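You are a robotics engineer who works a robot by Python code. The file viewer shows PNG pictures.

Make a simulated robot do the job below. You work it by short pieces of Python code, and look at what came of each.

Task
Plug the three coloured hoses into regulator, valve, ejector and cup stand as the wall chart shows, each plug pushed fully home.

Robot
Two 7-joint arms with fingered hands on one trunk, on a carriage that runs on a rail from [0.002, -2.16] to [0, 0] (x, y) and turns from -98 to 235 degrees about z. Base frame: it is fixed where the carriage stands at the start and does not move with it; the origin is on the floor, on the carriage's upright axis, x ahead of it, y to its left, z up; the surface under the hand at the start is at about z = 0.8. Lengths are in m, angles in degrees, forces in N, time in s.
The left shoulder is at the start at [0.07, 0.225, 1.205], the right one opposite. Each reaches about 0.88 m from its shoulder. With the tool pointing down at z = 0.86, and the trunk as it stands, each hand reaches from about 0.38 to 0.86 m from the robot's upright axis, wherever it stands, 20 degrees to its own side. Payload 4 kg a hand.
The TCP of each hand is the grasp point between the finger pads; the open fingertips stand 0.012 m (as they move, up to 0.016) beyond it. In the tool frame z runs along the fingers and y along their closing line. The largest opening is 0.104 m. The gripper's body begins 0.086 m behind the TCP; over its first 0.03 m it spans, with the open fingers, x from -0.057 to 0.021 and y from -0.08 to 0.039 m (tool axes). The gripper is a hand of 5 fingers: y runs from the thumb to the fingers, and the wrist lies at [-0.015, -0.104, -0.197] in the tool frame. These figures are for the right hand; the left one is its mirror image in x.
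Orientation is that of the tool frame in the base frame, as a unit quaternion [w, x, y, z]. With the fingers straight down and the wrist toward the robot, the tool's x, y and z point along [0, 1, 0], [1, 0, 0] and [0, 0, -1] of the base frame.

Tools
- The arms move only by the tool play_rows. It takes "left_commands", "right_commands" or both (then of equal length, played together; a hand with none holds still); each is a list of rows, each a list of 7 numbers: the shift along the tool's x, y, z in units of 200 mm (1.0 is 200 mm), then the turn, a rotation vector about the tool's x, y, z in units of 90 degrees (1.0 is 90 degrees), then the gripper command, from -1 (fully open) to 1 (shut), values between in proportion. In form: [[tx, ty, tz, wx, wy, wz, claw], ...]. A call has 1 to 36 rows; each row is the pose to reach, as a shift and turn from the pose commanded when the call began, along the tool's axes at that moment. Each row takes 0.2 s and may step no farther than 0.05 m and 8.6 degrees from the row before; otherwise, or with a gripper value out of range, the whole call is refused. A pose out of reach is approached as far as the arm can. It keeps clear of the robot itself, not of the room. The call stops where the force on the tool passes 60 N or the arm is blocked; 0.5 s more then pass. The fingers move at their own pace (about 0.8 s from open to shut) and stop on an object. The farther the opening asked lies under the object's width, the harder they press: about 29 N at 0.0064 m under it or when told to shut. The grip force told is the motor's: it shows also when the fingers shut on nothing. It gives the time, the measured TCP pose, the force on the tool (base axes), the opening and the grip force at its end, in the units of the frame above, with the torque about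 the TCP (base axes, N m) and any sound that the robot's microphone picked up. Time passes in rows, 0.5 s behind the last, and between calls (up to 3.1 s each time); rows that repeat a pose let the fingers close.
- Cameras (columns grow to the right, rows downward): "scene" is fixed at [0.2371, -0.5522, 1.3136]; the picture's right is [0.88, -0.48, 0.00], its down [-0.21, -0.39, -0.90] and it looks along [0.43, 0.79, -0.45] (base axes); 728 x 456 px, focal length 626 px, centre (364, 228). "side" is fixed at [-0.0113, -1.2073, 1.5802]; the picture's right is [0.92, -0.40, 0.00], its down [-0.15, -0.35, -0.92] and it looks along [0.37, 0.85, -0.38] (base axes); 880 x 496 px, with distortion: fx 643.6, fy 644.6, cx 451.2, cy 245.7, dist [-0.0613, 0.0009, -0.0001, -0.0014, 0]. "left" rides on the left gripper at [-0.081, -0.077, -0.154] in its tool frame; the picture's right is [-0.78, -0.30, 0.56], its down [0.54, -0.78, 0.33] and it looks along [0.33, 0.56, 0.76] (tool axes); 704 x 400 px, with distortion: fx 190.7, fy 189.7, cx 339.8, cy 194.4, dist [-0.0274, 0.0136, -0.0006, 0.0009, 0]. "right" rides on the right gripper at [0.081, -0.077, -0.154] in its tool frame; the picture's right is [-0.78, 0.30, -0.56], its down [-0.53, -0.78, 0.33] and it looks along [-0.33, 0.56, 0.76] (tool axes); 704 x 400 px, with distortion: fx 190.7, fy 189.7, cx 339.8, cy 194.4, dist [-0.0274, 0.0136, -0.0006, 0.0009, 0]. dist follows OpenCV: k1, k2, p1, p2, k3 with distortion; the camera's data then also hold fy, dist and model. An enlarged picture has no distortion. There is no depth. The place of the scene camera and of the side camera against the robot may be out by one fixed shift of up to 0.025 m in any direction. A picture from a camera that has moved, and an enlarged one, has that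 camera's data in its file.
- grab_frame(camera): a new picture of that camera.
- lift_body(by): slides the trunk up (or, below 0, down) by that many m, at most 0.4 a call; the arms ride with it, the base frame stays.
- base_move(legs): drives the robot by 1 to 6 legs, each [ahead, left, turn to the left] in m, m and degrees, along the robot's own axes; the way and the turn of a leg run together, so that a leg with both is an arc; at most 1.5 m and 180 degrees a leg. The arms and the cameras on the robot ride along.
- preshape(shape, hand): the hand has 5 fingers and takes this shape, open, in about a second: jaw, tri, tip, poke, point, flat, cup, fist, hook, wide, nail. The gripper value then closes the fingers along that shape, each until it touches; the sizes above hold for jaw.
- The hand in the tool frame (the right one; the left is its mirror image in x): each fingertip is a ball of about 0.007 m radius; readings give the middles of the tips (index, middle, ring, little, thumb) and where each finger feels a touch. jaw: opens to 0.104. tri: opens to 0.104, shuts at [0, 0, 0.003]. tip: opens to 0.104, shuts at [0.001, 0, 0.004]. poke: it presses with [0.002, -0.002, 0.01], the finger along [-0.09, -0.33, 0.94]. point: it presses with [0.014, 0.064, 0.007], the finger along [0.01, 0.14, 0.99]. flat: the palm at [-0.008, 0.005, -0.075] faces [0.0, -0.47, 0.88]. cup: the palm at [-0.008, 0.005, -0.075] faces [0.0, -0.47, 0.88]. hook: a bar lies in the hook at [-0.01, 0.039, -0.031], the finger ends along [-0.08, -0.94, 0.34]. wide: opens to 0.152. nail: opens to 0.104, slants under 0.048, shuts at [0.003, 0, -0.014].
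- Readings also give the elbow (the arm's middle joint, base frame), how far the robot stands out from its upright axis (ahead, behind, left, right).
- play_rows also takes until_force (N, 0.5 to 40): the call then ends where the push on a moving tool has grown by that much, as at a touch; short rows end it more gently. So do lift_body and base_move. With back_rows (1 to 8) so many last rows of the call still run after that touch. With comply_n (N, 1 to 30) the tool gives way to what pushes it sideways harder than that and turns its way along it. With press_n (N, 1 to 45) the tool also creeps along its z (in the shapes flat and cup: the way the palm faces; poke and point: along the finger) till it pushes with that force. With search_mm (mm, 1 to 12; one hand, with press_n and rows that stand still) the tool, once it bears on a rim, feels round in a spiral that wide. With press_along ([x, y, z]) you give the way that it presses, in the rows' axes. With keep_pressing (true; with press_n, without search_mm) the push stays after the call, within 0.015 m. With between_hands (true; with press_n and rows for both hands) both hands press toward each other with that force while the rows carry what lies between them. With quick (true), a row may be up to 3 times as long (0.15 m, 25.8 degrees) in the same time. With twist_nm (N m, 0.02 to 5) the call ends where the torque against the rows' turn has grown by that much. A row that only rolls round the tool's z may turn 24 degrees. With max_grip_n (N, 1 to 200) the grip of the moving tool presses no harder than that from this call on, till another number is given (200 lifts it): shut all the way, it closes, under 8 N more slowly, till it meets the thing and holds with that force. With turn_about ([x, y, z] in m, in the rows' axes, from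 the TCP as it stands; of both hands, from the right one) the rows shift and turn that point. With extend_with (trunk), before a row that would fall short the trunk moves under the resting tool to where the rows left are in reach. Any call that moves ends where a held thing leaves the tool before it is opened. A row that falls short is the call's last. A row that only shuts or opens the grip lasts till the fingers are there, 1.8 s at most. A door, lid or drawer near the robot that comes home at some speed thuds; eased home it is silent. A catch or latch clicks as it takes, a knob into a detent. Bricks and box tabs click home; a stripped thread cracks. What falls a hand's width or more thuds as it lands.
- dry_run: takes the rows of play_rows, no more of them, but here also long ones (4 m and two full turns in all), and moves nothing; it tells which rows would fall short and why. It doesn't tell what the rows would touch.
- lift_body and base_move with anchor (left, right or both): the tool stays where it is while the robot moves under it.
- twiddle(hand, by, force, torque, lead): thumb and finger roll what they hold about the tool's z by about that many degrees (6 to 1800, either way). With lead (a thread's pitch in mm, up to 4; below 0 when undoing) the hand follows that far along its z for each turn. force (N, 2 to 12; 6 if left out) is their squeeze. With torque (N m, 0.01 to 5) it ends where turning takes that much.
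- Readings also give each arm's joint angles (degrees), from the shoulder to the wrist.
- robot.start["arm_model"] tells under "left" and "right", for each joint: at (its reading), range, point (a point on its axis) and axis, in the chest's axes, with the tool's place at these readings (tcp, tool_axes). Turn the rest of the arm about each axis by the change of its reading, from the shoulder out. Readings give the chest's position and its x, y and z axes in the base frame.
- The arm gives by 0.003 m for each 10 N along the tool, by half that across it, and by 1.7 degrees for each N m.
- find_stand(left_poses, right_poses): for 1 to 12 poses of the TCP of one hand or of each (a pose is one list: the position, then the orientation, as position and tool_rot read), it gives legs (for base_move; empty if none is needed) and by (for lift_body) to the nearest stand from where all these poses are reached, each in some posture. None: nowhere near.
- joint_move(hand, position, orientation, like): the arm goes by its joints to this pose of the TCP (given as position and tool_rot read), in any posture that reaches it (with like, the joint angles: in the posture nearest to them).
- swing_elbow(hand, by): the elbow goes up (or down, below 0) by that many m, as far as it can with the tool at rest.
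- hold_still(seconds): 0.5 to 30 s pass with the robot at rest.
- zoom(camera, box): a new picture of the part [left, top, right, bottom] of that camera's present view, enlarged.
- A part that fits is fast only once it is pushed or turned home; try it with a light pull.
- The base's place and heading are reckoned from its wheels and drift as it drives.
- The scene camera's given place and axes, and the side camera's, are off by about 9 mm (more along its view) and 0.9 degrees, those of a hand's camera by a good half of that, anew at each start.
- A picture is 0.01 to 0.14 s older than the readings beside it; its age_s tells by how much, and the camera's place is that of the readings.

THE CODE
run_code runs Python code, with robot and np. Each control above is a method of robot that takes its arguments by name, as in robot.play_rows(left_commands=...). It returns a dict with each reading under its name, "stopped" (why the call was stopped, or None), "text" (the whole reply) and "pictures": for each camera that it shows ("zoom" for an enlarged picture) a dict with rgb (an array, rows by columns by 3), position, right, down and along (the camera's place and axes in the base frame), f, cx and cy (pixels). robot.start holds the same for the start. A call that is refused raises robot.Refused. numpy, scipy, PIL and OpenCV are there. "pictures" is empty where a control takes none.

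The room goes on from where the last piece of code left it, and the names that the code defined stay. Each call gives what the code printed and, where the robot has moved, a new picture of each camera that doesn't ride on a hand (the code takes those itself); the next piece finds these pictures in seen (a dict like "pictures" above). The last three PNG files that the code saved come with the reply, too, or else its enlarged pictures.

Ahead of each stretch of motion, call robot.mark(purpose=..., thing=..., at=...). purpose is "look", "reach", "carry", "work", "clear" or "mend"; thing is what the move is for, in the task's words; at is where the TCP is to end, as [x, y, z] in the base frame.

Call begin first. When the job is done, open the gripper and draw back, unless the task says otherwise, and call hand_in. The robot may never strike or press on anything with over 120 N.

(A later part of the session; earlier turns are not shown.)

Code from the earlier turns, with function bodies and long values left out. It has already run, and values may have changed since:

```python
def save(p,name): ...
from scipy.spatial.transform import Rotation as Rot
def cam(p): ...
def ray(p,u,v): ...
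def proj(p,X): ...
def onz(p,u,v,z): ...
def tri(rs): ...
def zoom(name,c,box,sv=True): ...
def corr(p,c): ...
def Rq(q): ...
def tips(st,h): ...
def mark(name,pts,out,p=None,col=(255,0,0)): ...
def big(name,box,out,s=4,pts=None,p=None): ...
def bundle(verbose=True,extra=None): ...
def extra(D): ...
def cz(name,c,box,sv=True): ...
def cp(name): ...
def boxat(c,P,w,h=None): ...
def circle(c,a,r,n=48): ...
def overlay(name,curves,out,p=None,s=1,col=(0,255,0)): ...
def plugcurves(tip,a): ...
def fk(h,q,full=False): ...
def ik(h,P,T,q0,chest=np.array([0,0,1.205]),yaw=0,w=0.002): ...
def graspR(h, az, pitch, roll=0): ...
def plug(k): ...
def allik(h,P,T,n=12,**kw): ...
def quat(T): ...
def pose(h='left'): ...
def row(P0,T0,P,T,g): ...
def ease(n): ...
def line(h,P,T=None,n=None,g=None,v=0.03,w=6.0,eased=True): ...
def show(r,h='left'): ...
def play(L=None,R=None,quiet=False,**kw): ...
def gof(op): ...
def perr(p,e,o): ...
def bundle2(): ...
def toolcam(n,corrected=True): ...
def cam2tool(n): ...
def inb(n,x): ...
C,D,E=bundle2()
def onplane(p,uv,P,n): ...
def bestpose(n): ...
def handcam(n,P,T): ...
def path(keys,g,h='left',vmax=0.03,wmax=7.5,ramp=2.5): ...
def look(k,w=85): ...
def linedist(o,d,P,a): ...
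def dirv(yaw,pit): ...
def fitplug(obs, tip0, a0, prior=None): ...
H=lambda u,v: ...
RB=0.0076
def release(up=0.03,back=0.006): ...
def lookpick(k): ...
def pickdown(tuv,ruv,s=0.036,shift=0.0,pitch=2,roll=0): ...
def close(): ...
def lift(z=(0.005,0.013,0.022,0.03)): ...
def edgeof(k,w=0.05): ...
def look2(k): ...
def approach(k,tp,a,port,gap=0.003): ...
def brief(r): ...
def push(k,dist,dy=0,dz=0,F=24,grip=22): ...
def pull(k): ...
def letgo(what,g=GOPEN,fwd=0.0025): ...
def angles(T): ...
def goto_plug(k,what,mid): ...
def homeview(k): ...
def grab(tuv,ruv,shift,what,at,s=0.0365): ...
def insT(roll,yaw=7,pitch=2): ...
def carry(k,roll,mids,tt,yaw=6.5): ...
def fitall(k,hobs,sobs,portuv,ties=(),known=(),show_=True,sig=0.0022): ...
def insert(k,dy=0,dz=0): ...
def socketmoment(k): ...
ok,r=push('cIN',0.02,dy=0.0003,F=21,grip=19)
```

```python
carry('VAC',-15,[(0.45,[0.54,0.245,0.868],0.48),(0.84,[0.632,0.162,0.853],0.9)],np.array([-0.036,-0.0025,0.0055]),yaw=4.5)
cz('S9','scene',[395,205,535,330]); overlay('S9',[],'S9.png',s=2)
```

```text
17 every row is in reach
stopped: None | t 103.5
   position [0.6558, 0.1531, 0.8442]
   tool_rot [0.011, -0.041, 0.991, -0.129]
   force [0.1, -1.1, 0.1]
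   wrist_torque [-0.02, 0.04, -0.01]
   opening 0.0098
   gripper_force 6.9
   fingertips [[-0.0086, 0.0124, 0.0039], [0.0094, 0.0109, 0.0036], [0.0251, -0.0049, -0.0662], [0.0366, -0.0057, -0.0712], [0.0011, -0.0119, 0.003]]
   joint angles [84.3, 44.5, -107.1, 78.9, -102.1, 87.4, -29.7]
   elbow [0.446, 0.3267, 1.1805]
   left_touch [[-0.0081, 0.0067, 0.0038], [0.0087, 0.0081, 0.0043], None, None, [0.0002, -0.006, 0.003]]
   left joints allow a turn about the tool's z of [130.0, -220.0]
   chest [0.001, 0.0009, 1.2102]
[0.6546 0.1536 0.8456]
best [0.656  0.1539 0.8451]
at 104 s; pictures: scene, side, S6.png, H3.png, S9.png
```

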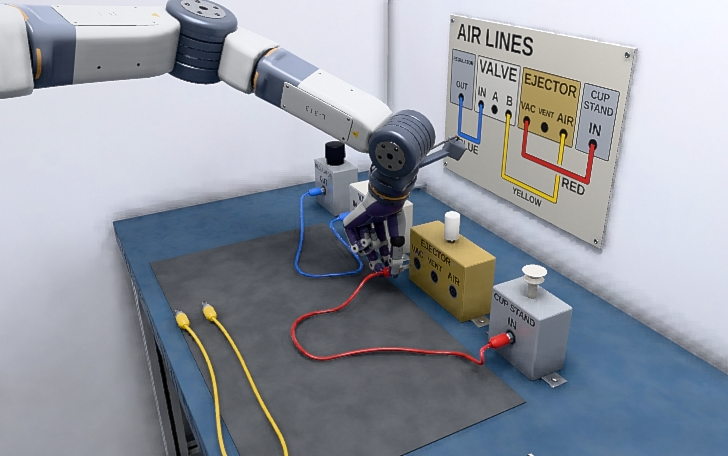

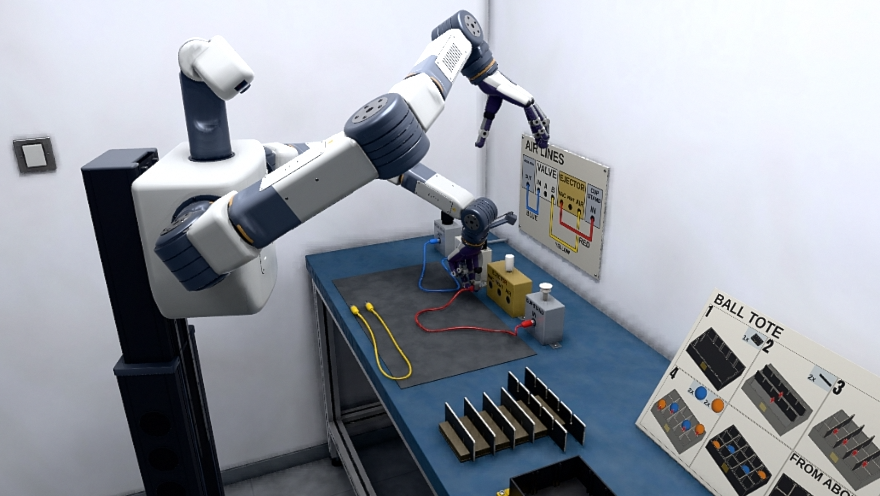

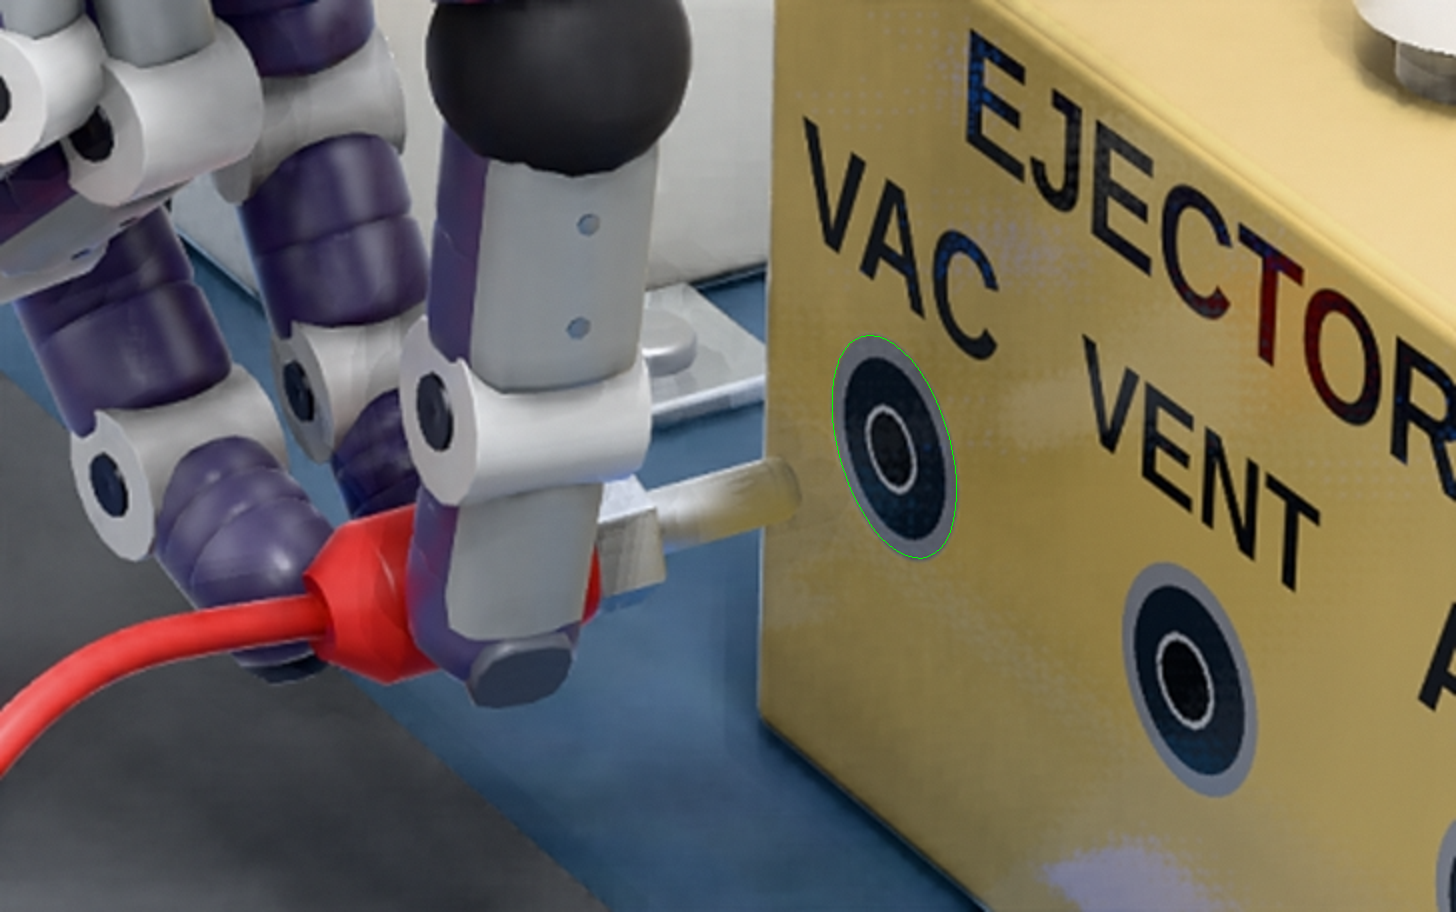

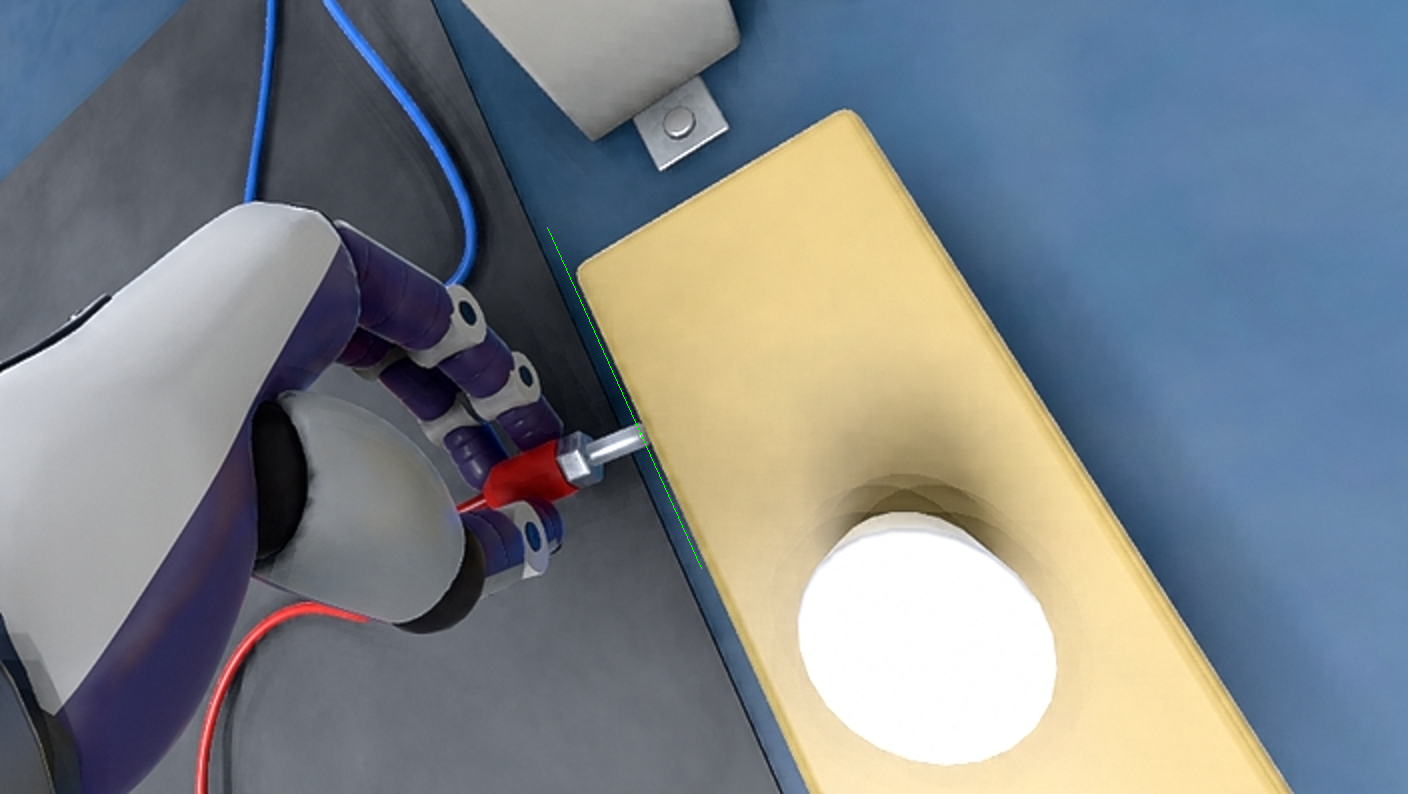

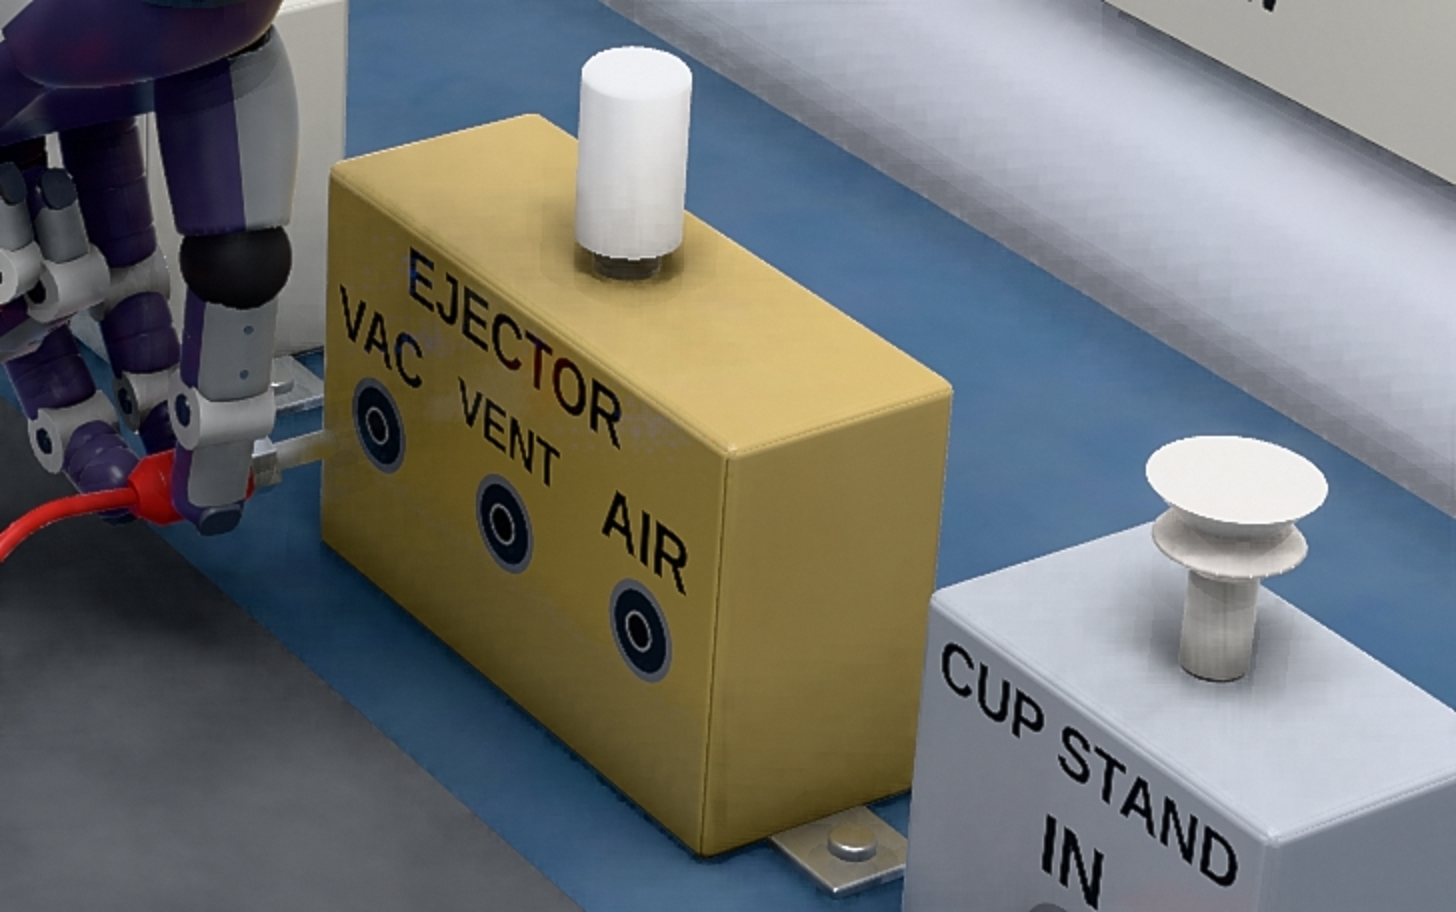

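View /workdir/runs/start0/H1.png

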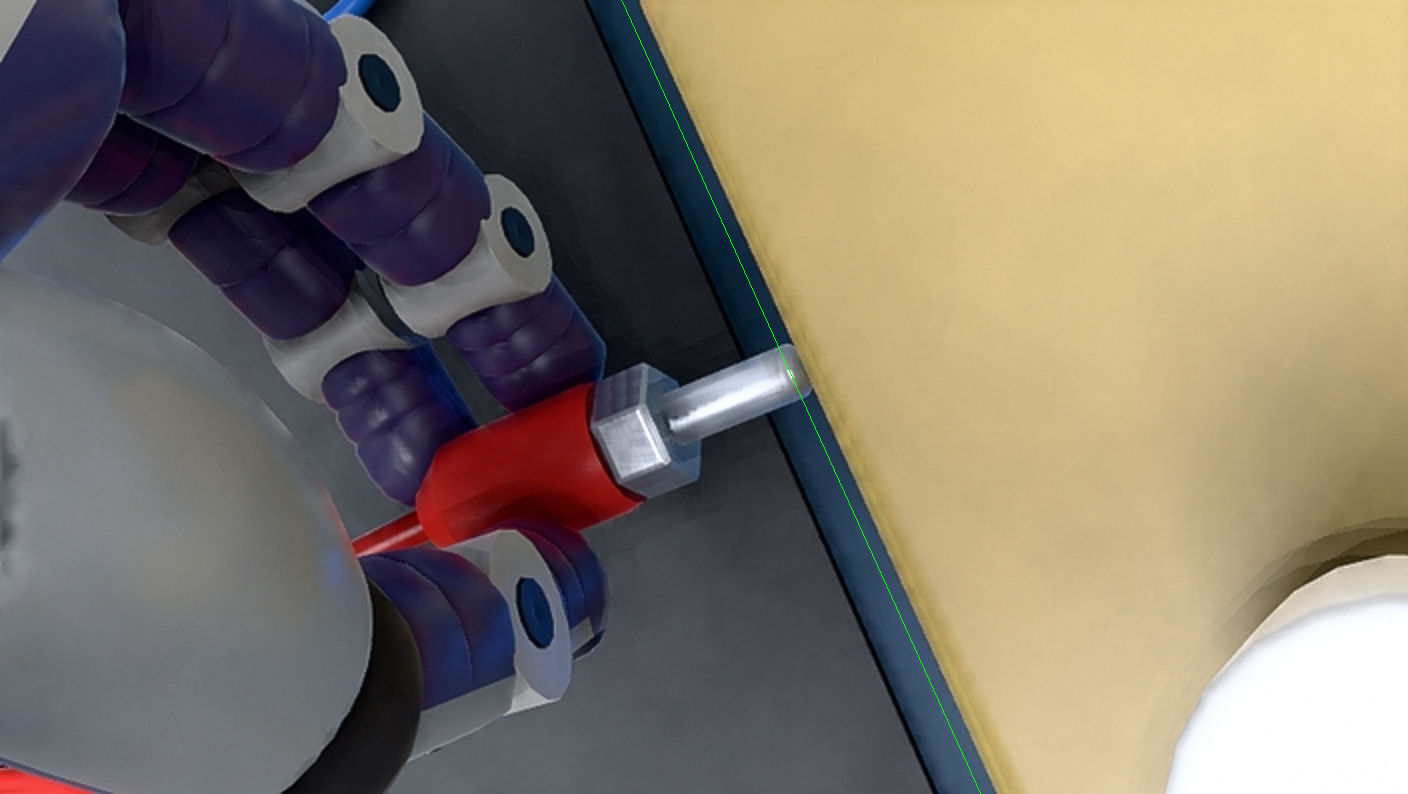

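```python
print('near corner',onplane(cp('S9'),H(731,452),D['AIR']+[0.0007,0,0],np.array([1.,0,0])),'vent',onplane(cp('S9'),H(504,523),D['VENT'],np.array([1.,0,0])))
hobs=[((803,368),'c',0),((680,418),'c',0.016),((770,350),'e',.003),((790,403),'e',.003),((680,388),'e',.003),((700,440),'e',.003),((580,386),'e',RB),((460,437),'e',RB),((625,513),'e',RB)]
sobs=[((787,486),'c',0),((670,483),'e',.003),((685,547),'e',.003),((750,461),'e',.003),((770,526),'e',.003),((318,614),'c',0.048),((385,512),'e',RB),((410,676),'e',RB)]
tp,a,port=fitall('VAC',hobs,sobs,(892,450),ties=[('H3',(578,271),'S9',(333,167),0.0007)],known=[('H3',(679,122),D['boltV'])])
need=port-tp
if abs(need[1])<0.005 and abs(need[2])<0.005:
    robot.mark(purpose='work',thing='red hose plug into ejector VAC',at=[0.684,0.153,0.846])
    approach('VAC',tp,a,port)
```

```text
near corner [0.7043 0.0329 0.8937] vent [0.7038 0.1049 0.8416]
resid [-0.7 -0.6  0.8 -0.2  1.2  0.3 -0.2 -1.5 -0.2 -0.2 -0.1 -0.2  0.1 -0.7 -0.3 -1.2 -0.   0.4  0.5  0.2 -0.5  0.2  0.4  0.3 -0.3 -0.2 -1.1 -0.9  1.1  0.2 -0.2
 -0.5 -0.  -0.  -0.4]
ties [array([0.7046, 0.1743, 0.8939])]
tip [0.691  0.1503 0.8423] yaw -3.4812948962513626 pitch 1.7986673949993166 off [-0.0015 -0.0013  0.001 ] port [0.7039 0.1531 0.841 ] need [ 0.0129  0.0028 -0.0013] tool [-0.0362 -0.0042  0.0054]
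stopped: None | t 104.5
   position [0.6637, 0.1529, 0.8446]
   tool_rot [0.0, -0.07, 0.989, -0.13]
   force [0.3, 0.2, -0.1]
   wrist_torque [0.01, 0.01, -0.01]
   opening 0.0098
   gripper_force 7.1
   fingertips [[-0.0086, 0.0124, 0.0039], [0.0094, 0.0109, 0.0036], [0.0251, -0.0049, -0.0662], [0.0366, -0.0057, -0.0712], [0.0011, -0.0119, 0.003]]
   joint angles [83.7, 42.4, -106.2, 73.6, -99.5, 88.6, -30.5]
   elbow [0.4509, 0.3173, 1.1746]
   left_touch [[-0.0081, 0.0068, 0.0042], [0.0077, 0.0078, 0.0042], None, None, [-0.0001, -0.0062, 0.0029]]
   left joints allow a turn about the tool's z of [130.0, -220.0]
   chest [0.0009, 0.0009, 1.2102]
campose [0.6652 0.1543 0.8451]
expected tip px [[864.3311 457.9083]] px per mm x,y,z [array([ 9.2309, -2.6384]), array([-5.899 , -4.6431]), array([ 0.2616, -9.556 ])]
at 105 s; pictures: scene, side, S6.png, H1.png
```

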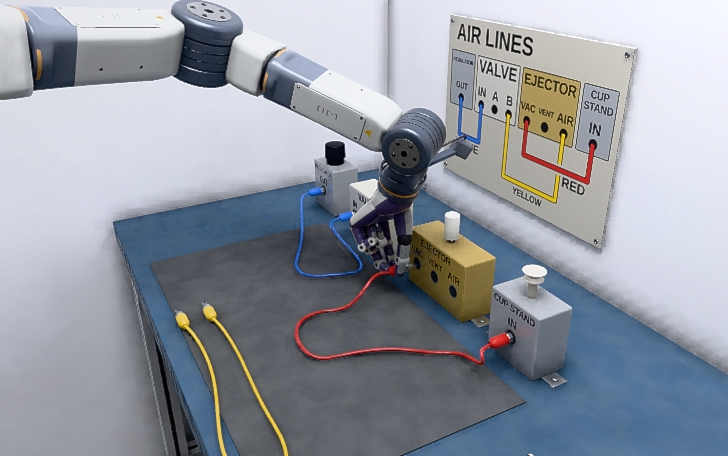

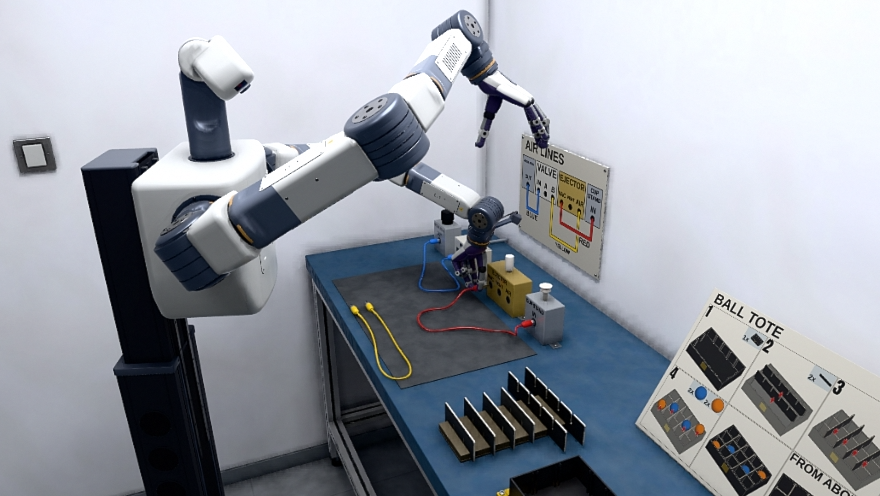

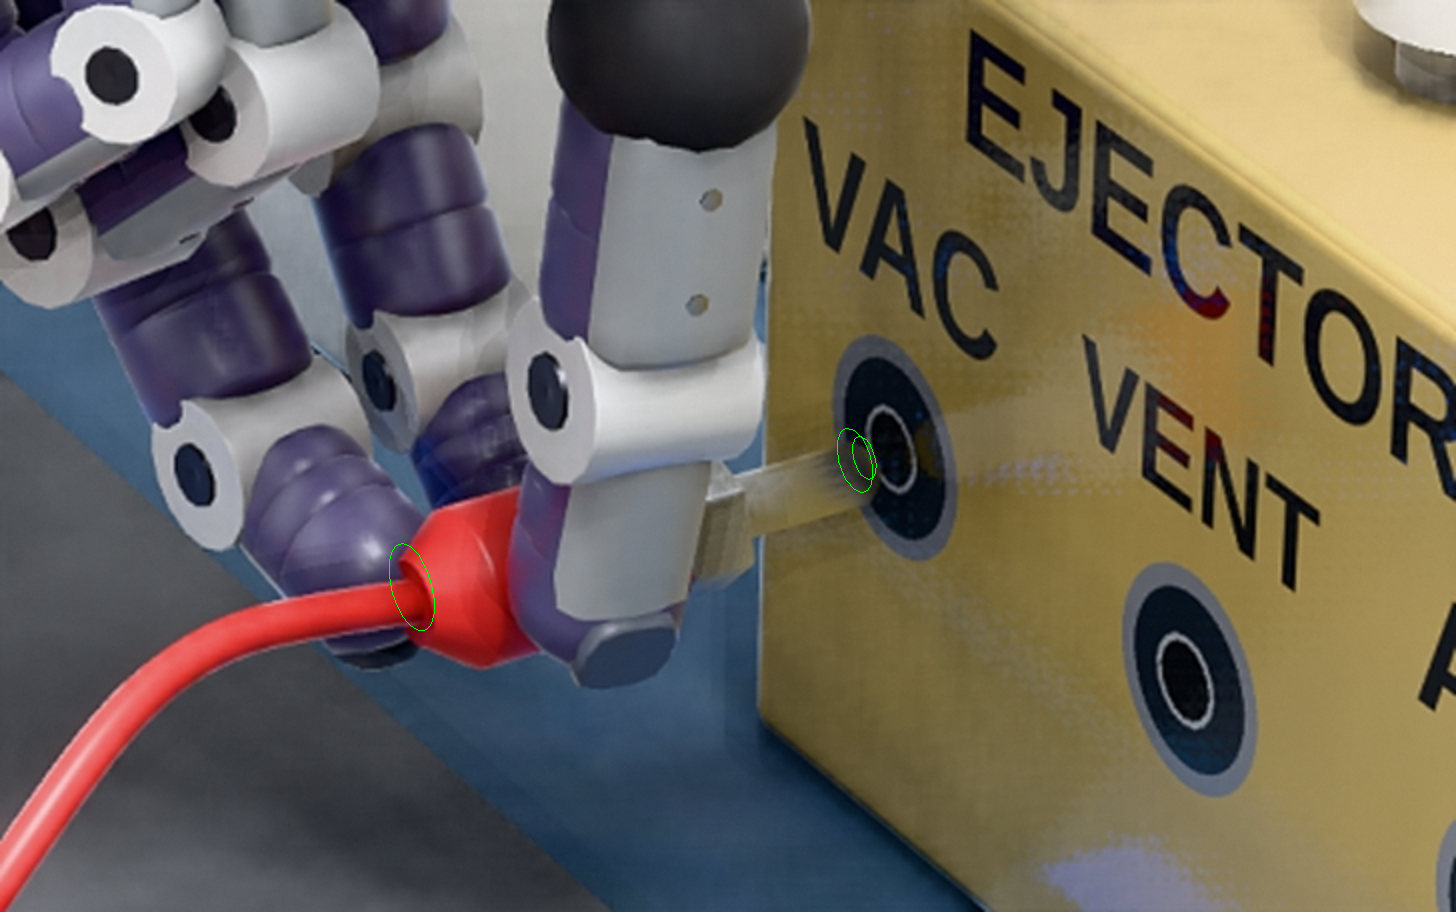

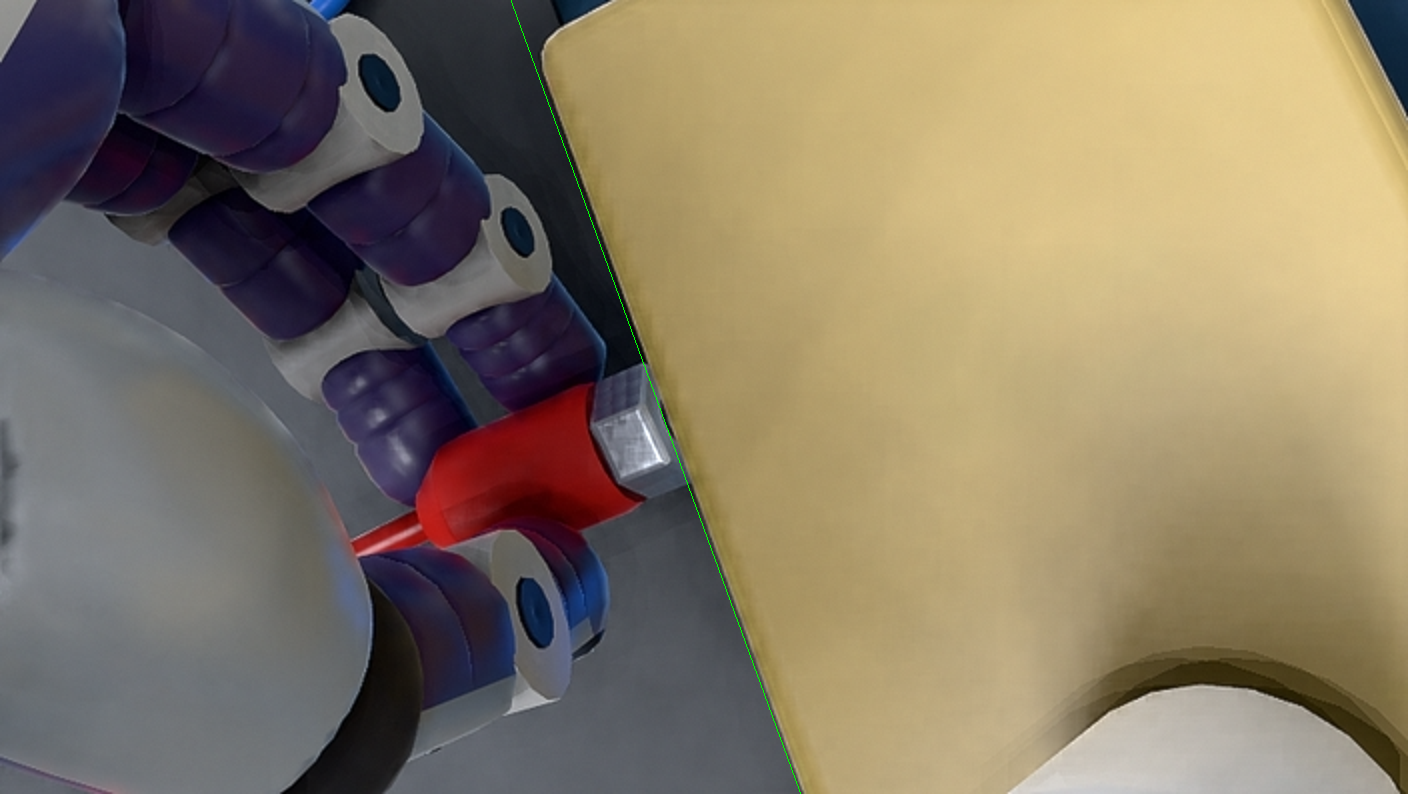

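```python
def insert(k,dy=0,dz=0,dyaw=0,dpit=0,grip=21,F=26,side=0.0):
    P0,T0=pose(); Ps=P0.copy(); rel=T0@[-0.037,-0.004,0.005]
    Rr=Rot.from_euler('zy',[dyaw,-dpit],degrees=True).as_matrix(); sh=rel-Rr@rel
    r=play([row(P0,T0,P0+sh+[x,dy,dz],Rr@T0,1.0) for x in [0]+list(np.arange(0.0012,0.012,0.0015))],until_force=3.0,quiet=True); brief(r)
    went=r['left_position'][0]-Ps[0]; print('went',went)
    if went<0.0052: look(k); overlay('S6',[],'S6.png',s=2); return False
    P0,T0=pose(); dn=T0[:,2]*0.0008-T0[:,1]*side
    r=play([row(P0,T0,P0+[x,0,0]+dn*min(1,x/0.006),T0,1.0) for x in np.arange(0.002,0.0281,0.002)],until_force=F,max_grip_n=grip,quiet=True); brief(r); print(r['left_fingertips'],socketmoment(k))
    ok='snap' in str(r.get('heard'))
    cz('S8','scene',boxat('scene',D[k]+[-0.018,0,0.004],85)); overlay('S8',plugcurves(D[k]+[0.016,0,0],np.array([1.,0,0]))[-1:],'S8.png',s=2)
    if ok: pull(k)
    return ok
insert('VAC',dz=0.0009,dyaw=-1.0,dpit=1.2,grip=24,side=0.0005)
```

```text
stopped: stopped in row 9 (left hand): the force on the tool changed by as much as was asked; the commanded pose now lies on the row's line, as far along as the tool got | pos [0.6733, 0.1551, 0.8458] F [-1.1, 0.8, -0.1] grip 9.3 heard None touch [[-0.0084, 0.0073, 0.005], [0.0069, 0.0078, 0.0034], None, None, [0.0002, -0.0059, 0.0031]]
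went 0.009600000000000053
stopped: stopped in row 14 (left hand): the force on the tool changed by as much as was asked; the commanded pose now lies on the row's line, as far along as the tool got | pos [0.6914, 0.1542, 0.8462] F [1.6, 1.6, 2.2] grip 23.8 heard snap touch [[-0.0042, 0.0068, 0.0043], [0.0092, 0.0093, 0.0045], None, None, [0.0067, -0.0057, 0.0032]]
[[-0.0068, 0.0101, 0.0048], [0.0075, 0.012, 0.0045], [0.0251, -0.0049, -0.0662], [0.0366, -0.0057, -0.0712], [0.0082, -0.0106, 0.0015]] [-0.0178  0.0922 -0.0241]
stopped: None | pos [0.6903, 0.1548, 0.8474] F [6.5, 2.6, 3.7] grip 24.6 heard None touch [[-0.006, 0.0056, 0.0044], [0.0092, 0.0093, 0.0041], None, None, [0.0065, -0.0061, 0.0036]]
at 111 s; pictures: scene, side, S8.png, S6.png
```

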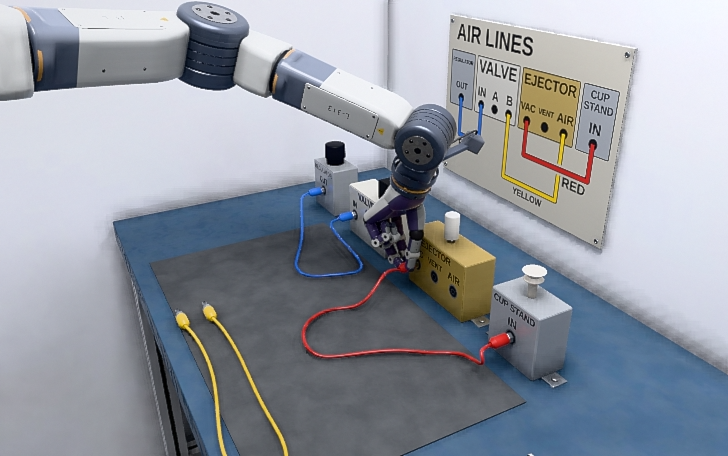

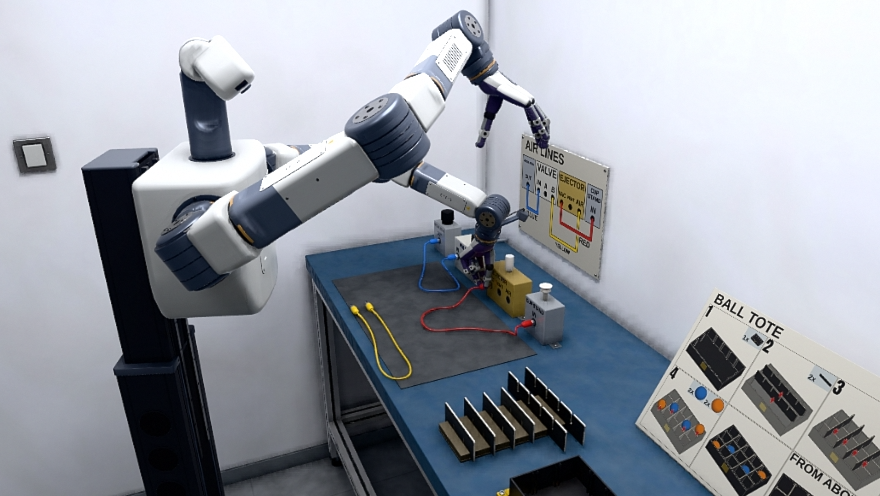

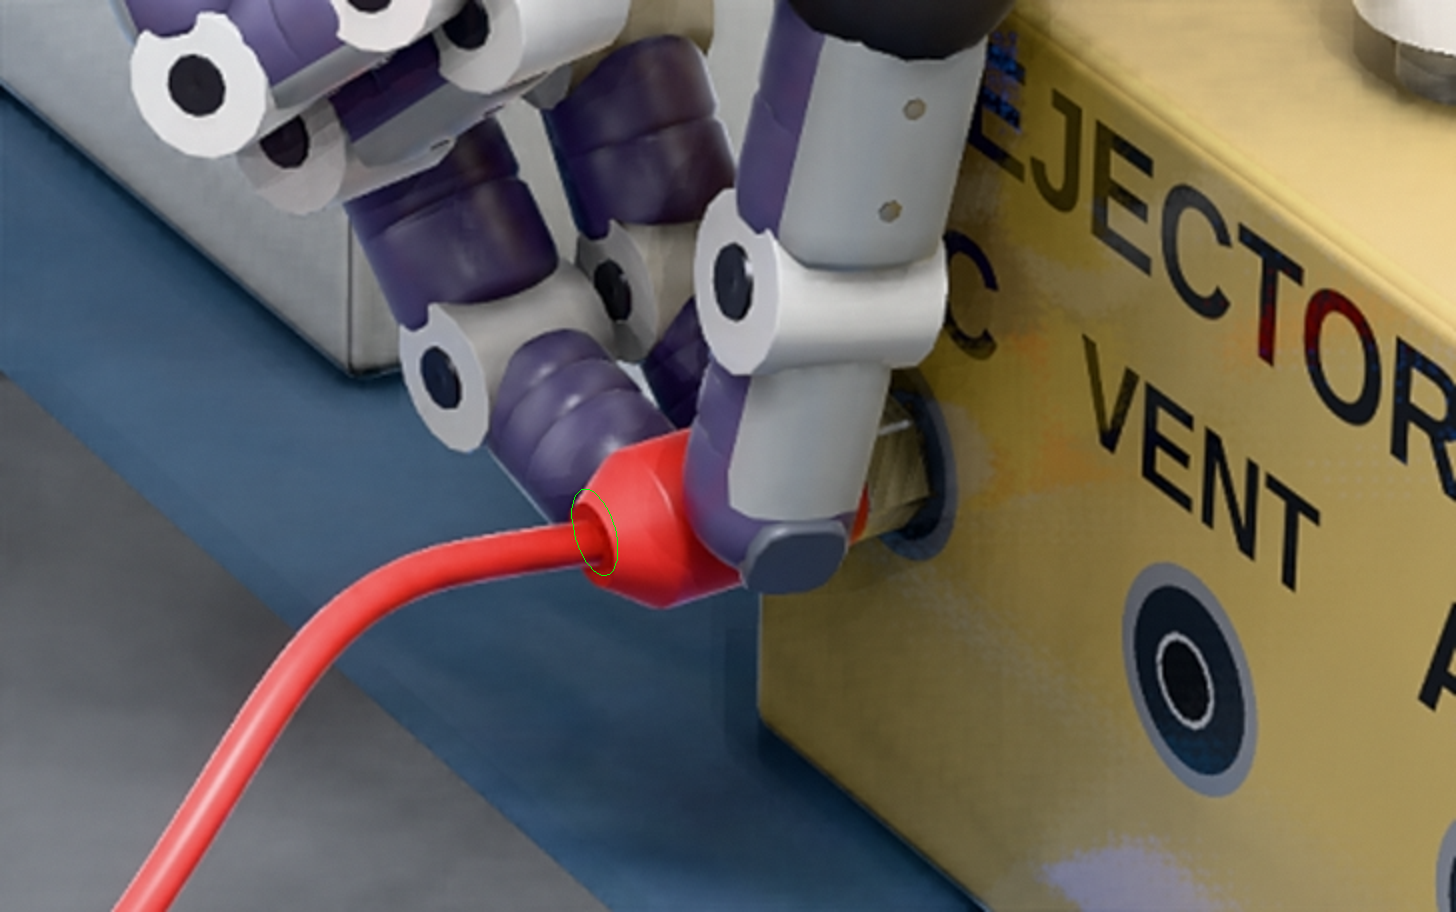

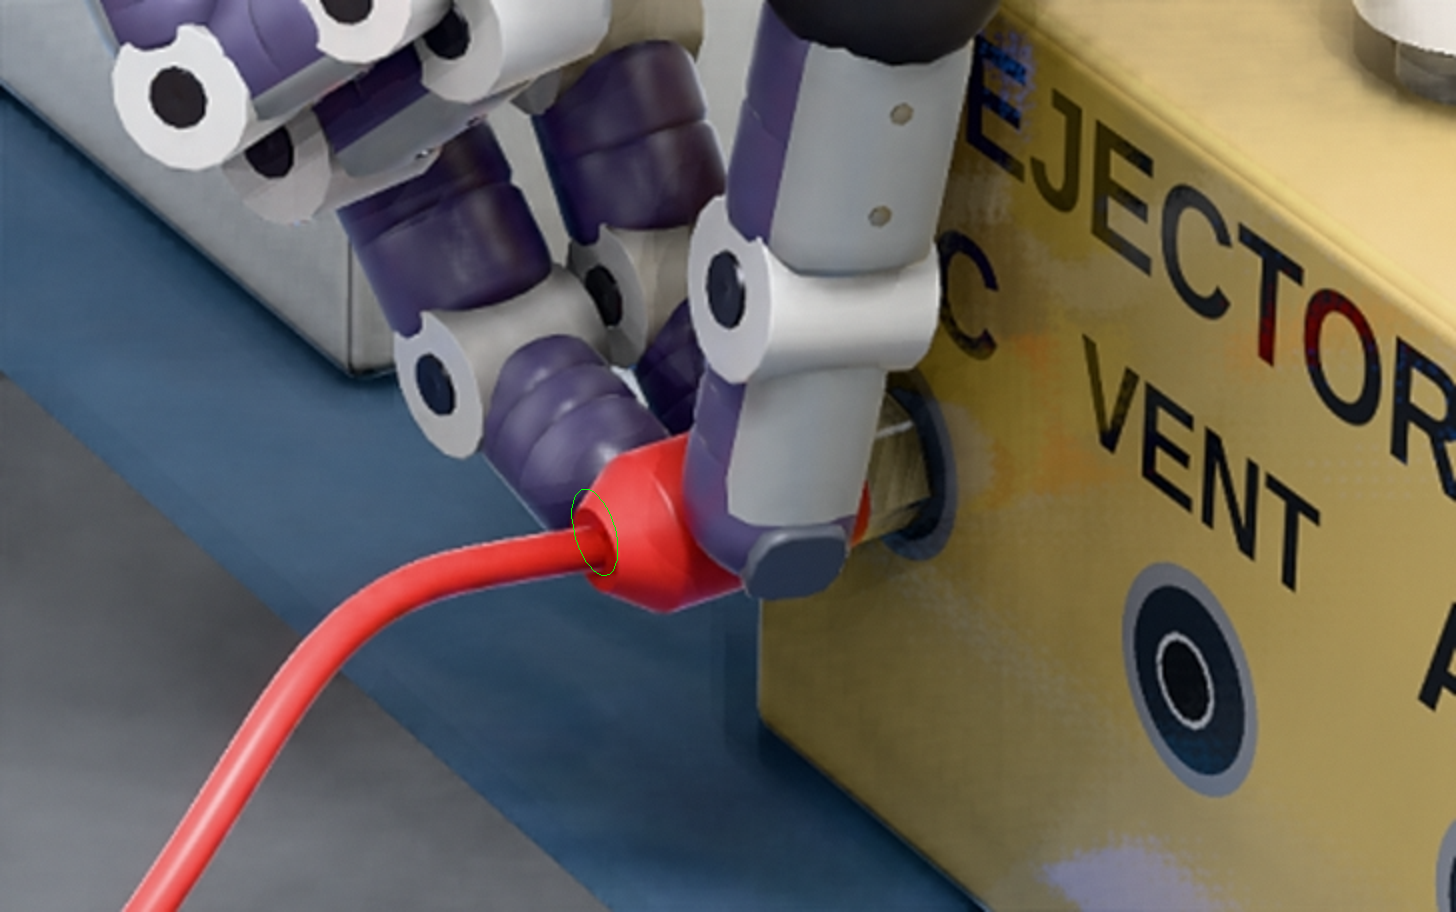

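```python
cz('S7','scene',boxat('scene',(D['y1t']+D['y2r'])/2,90)); overlay('S7',plugcurves(*plug('y1')[:2])+plugcurves(*plug('y2')[:2]),'S7.png')
letgo('red hose plug in ejector VAC',fwd=-0.001)
goto_plug('y1','yellow hose plug',[0.54,0.185,0.885]); homeview('VAC')
```

```text
None 0.024 [-0.4, 0.0, 0.3] None
14 every row is in reach
stopped: None | t 115.9
   position [0.389, 0.2218, 0.8317]
   tool_rot [0.013, -0.706, 0.708, 0.015]
   force [-0.4, 0.3, -0.4]
   wrist_torque [0.05, -0.01, 0.01]
   opening 0.024
   gripper_force 0.1
   fingertips [[-0.0098, 0.0178, 0.0033], [0.0089, 0.018, 0.0039], [0.0251, -0.0083, -0.0555], [0.0354, -0.0086, -0.0622], [0.0014, -0.0182, 0.003]]
   joint angles [73.1, 70.1, -104.1, 112.1, -75.8, 85.5, 56.8]
   elbow [0.3517, 0.4515, 1.1711]
   left joints allow a turn about the tool's z of [140.0, -110.0]
   chest [0.0003, -0.0012, 1.212]
[0.3901 0.2207 0.831 ]
best [0.3883 0.223  0.8309]
at 116 s; pictures: scene, side, S7.png, H1.png, S6.png
```

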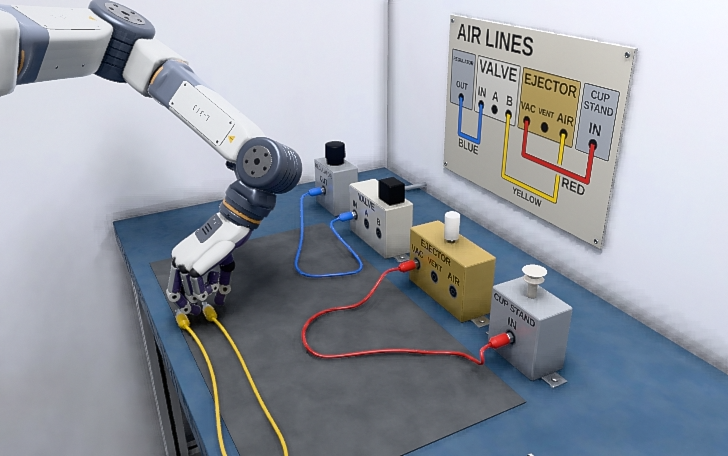

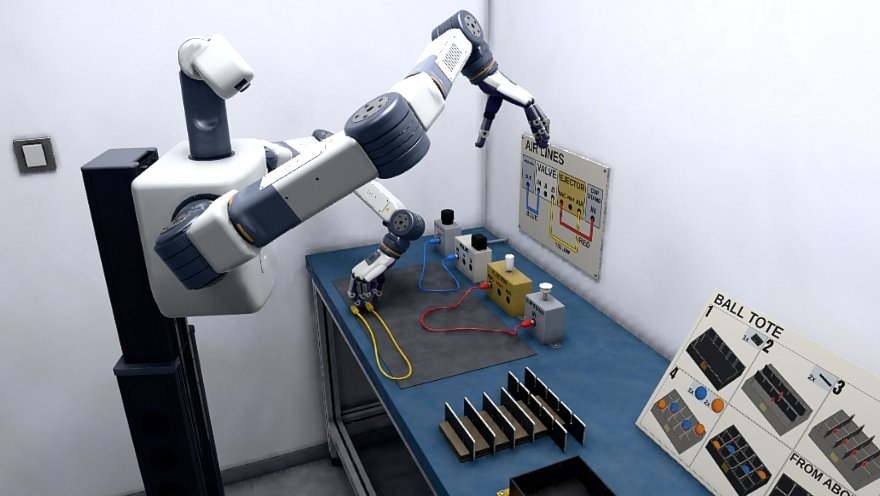

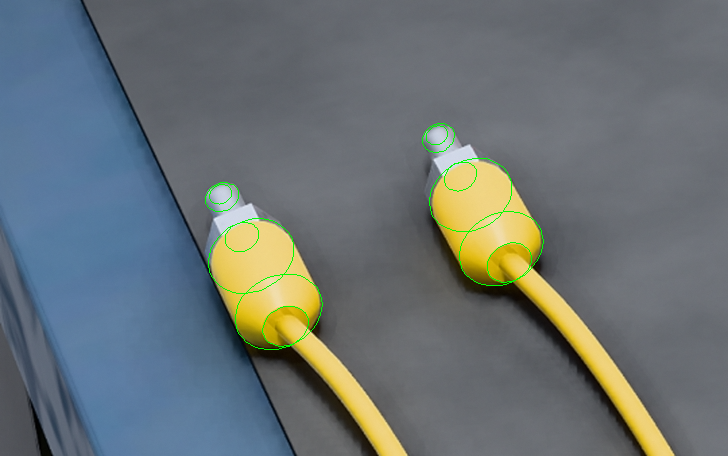

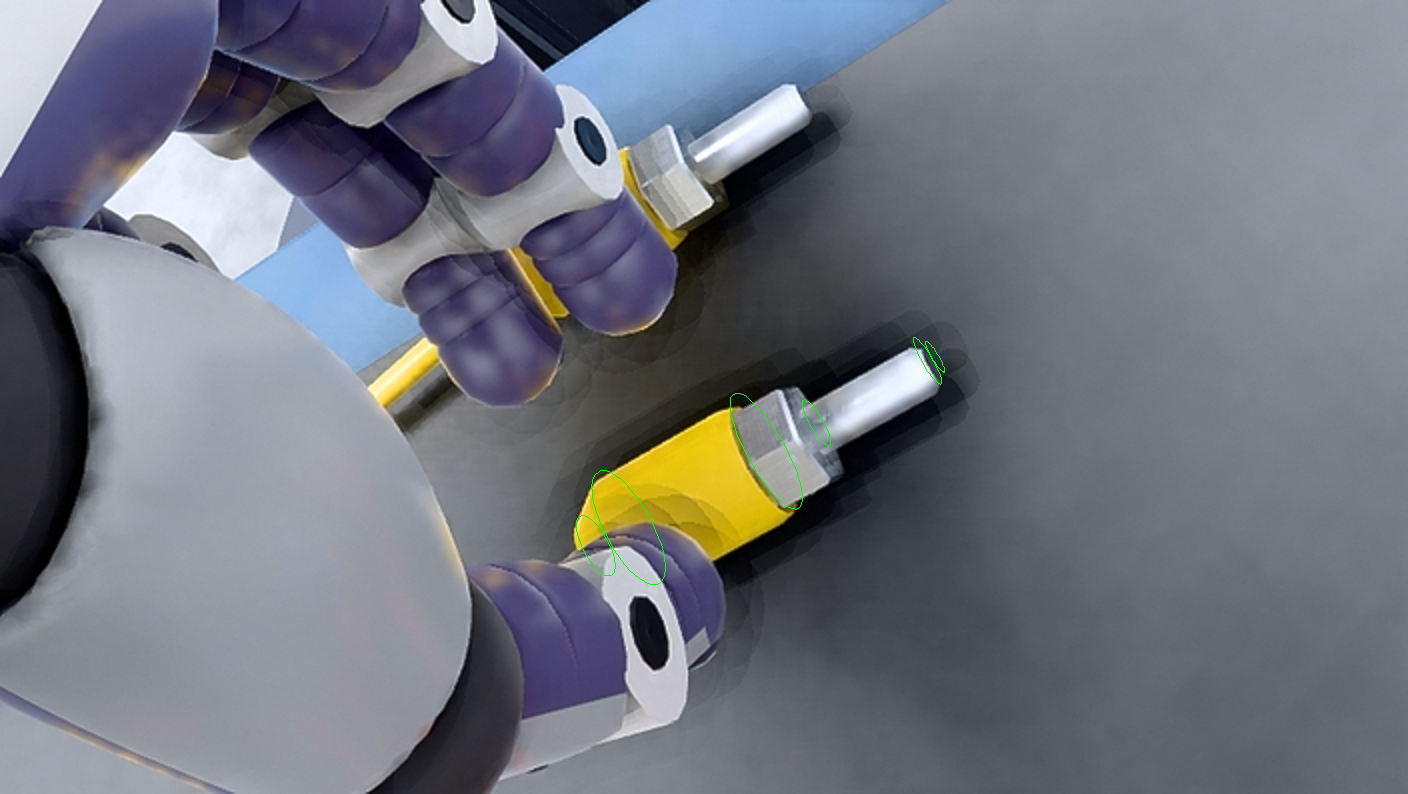

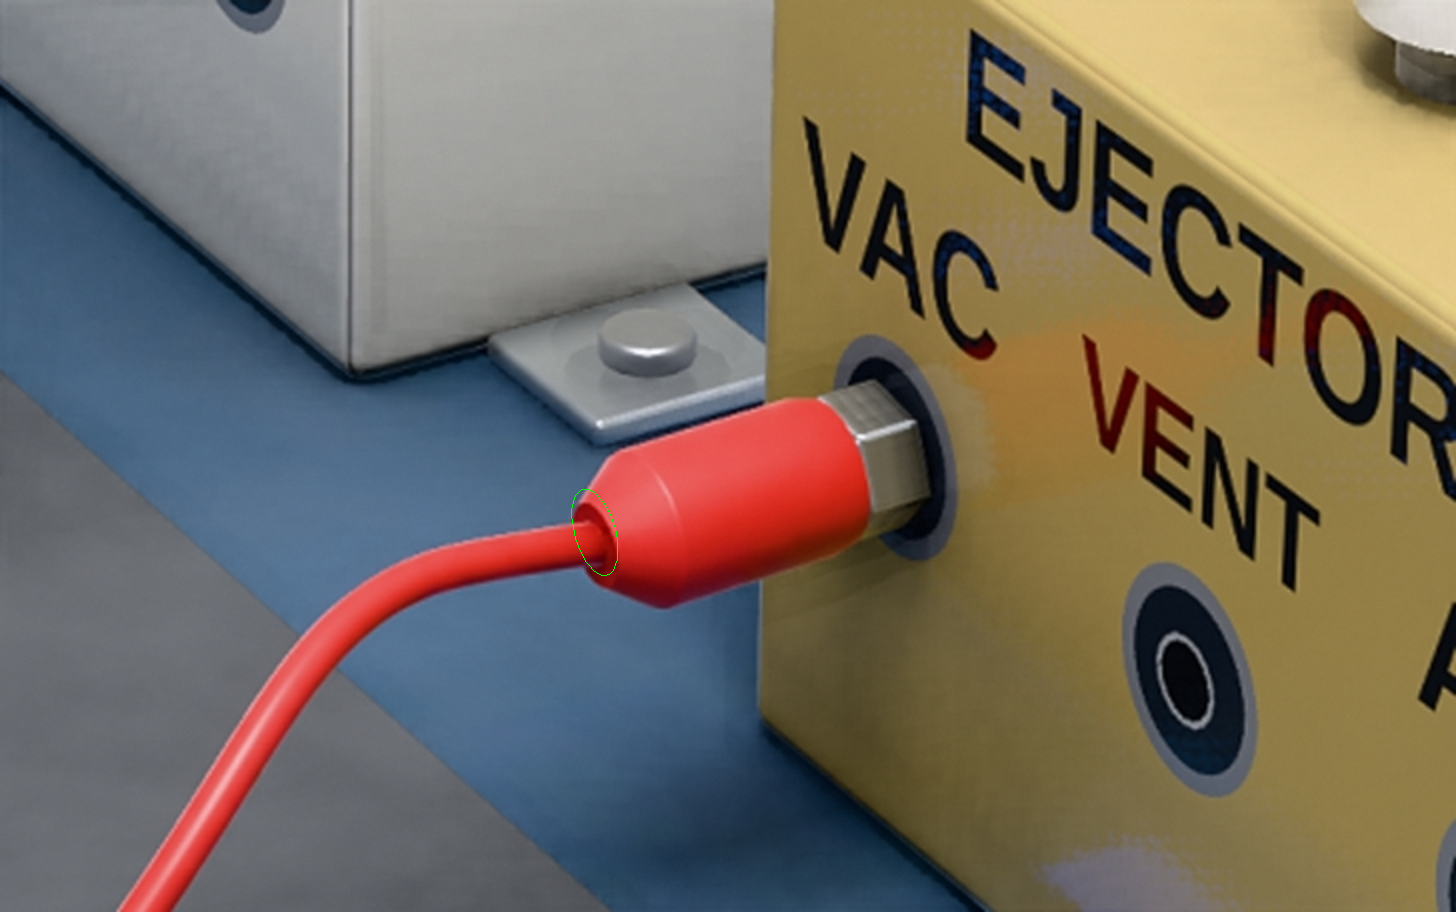

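```python
az=grab((931,365),(588,554),0.0015,'yellow hose plug to ejector AIR',[0.653,0.057,0.847])
```

```text
len 0.04853052228793778 tip [0.3909 0.2564 0.8091] az 89.61436806735722 delta [ 0.0038 -0.0032 -0.0218]
stopped: stopped in row 10 (left hand): the force on the tool changed by as much as was asked; the commanded pose now lies on the row's line, as far along as the tool got | t 118.4
   position [0.3936, 0.2178, 0.8135]
   tool_rot [0.015, -0.705, 0.709, 0.01]
   force [0.1, -0.2, 0.4]
   wrist_torque [-0.01, 0.03, -0.02]
   opening 0.0197
   gripper_force 10.0
   fingertips [[-0.0073, 0.0146, 0.0032], [0.009, 0.0146, 0.0018], [0.0241, -0.0067, -0.0589], [0.0368, -0.0077, -0.0649], [-0.0012, -0.0098, 0.0005]]
   joint angles [74.3, 67.9, -107.6, 109.8, -75.9, 82.7, 55.6]
   elbow [0.365, 0.439, 1.1641]
   left_touch [[-0.008, 0.01, 0.0034], [0.0056, 0.0085, 0.0027], None, None, [-0.0011, -0.0046, 0.0013]]
   left joints allow a turn about the tool's z of [150.0, -100.0]
   stopped in row 10 (left hand) the force on the tool changed by as much as was asked; the commanded pose now lies on the row's line, as far along as the tool got
   chest [0.0012, 0.0011, 1.2114]
at 118 s; pictures: scene, side, H1.png
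```

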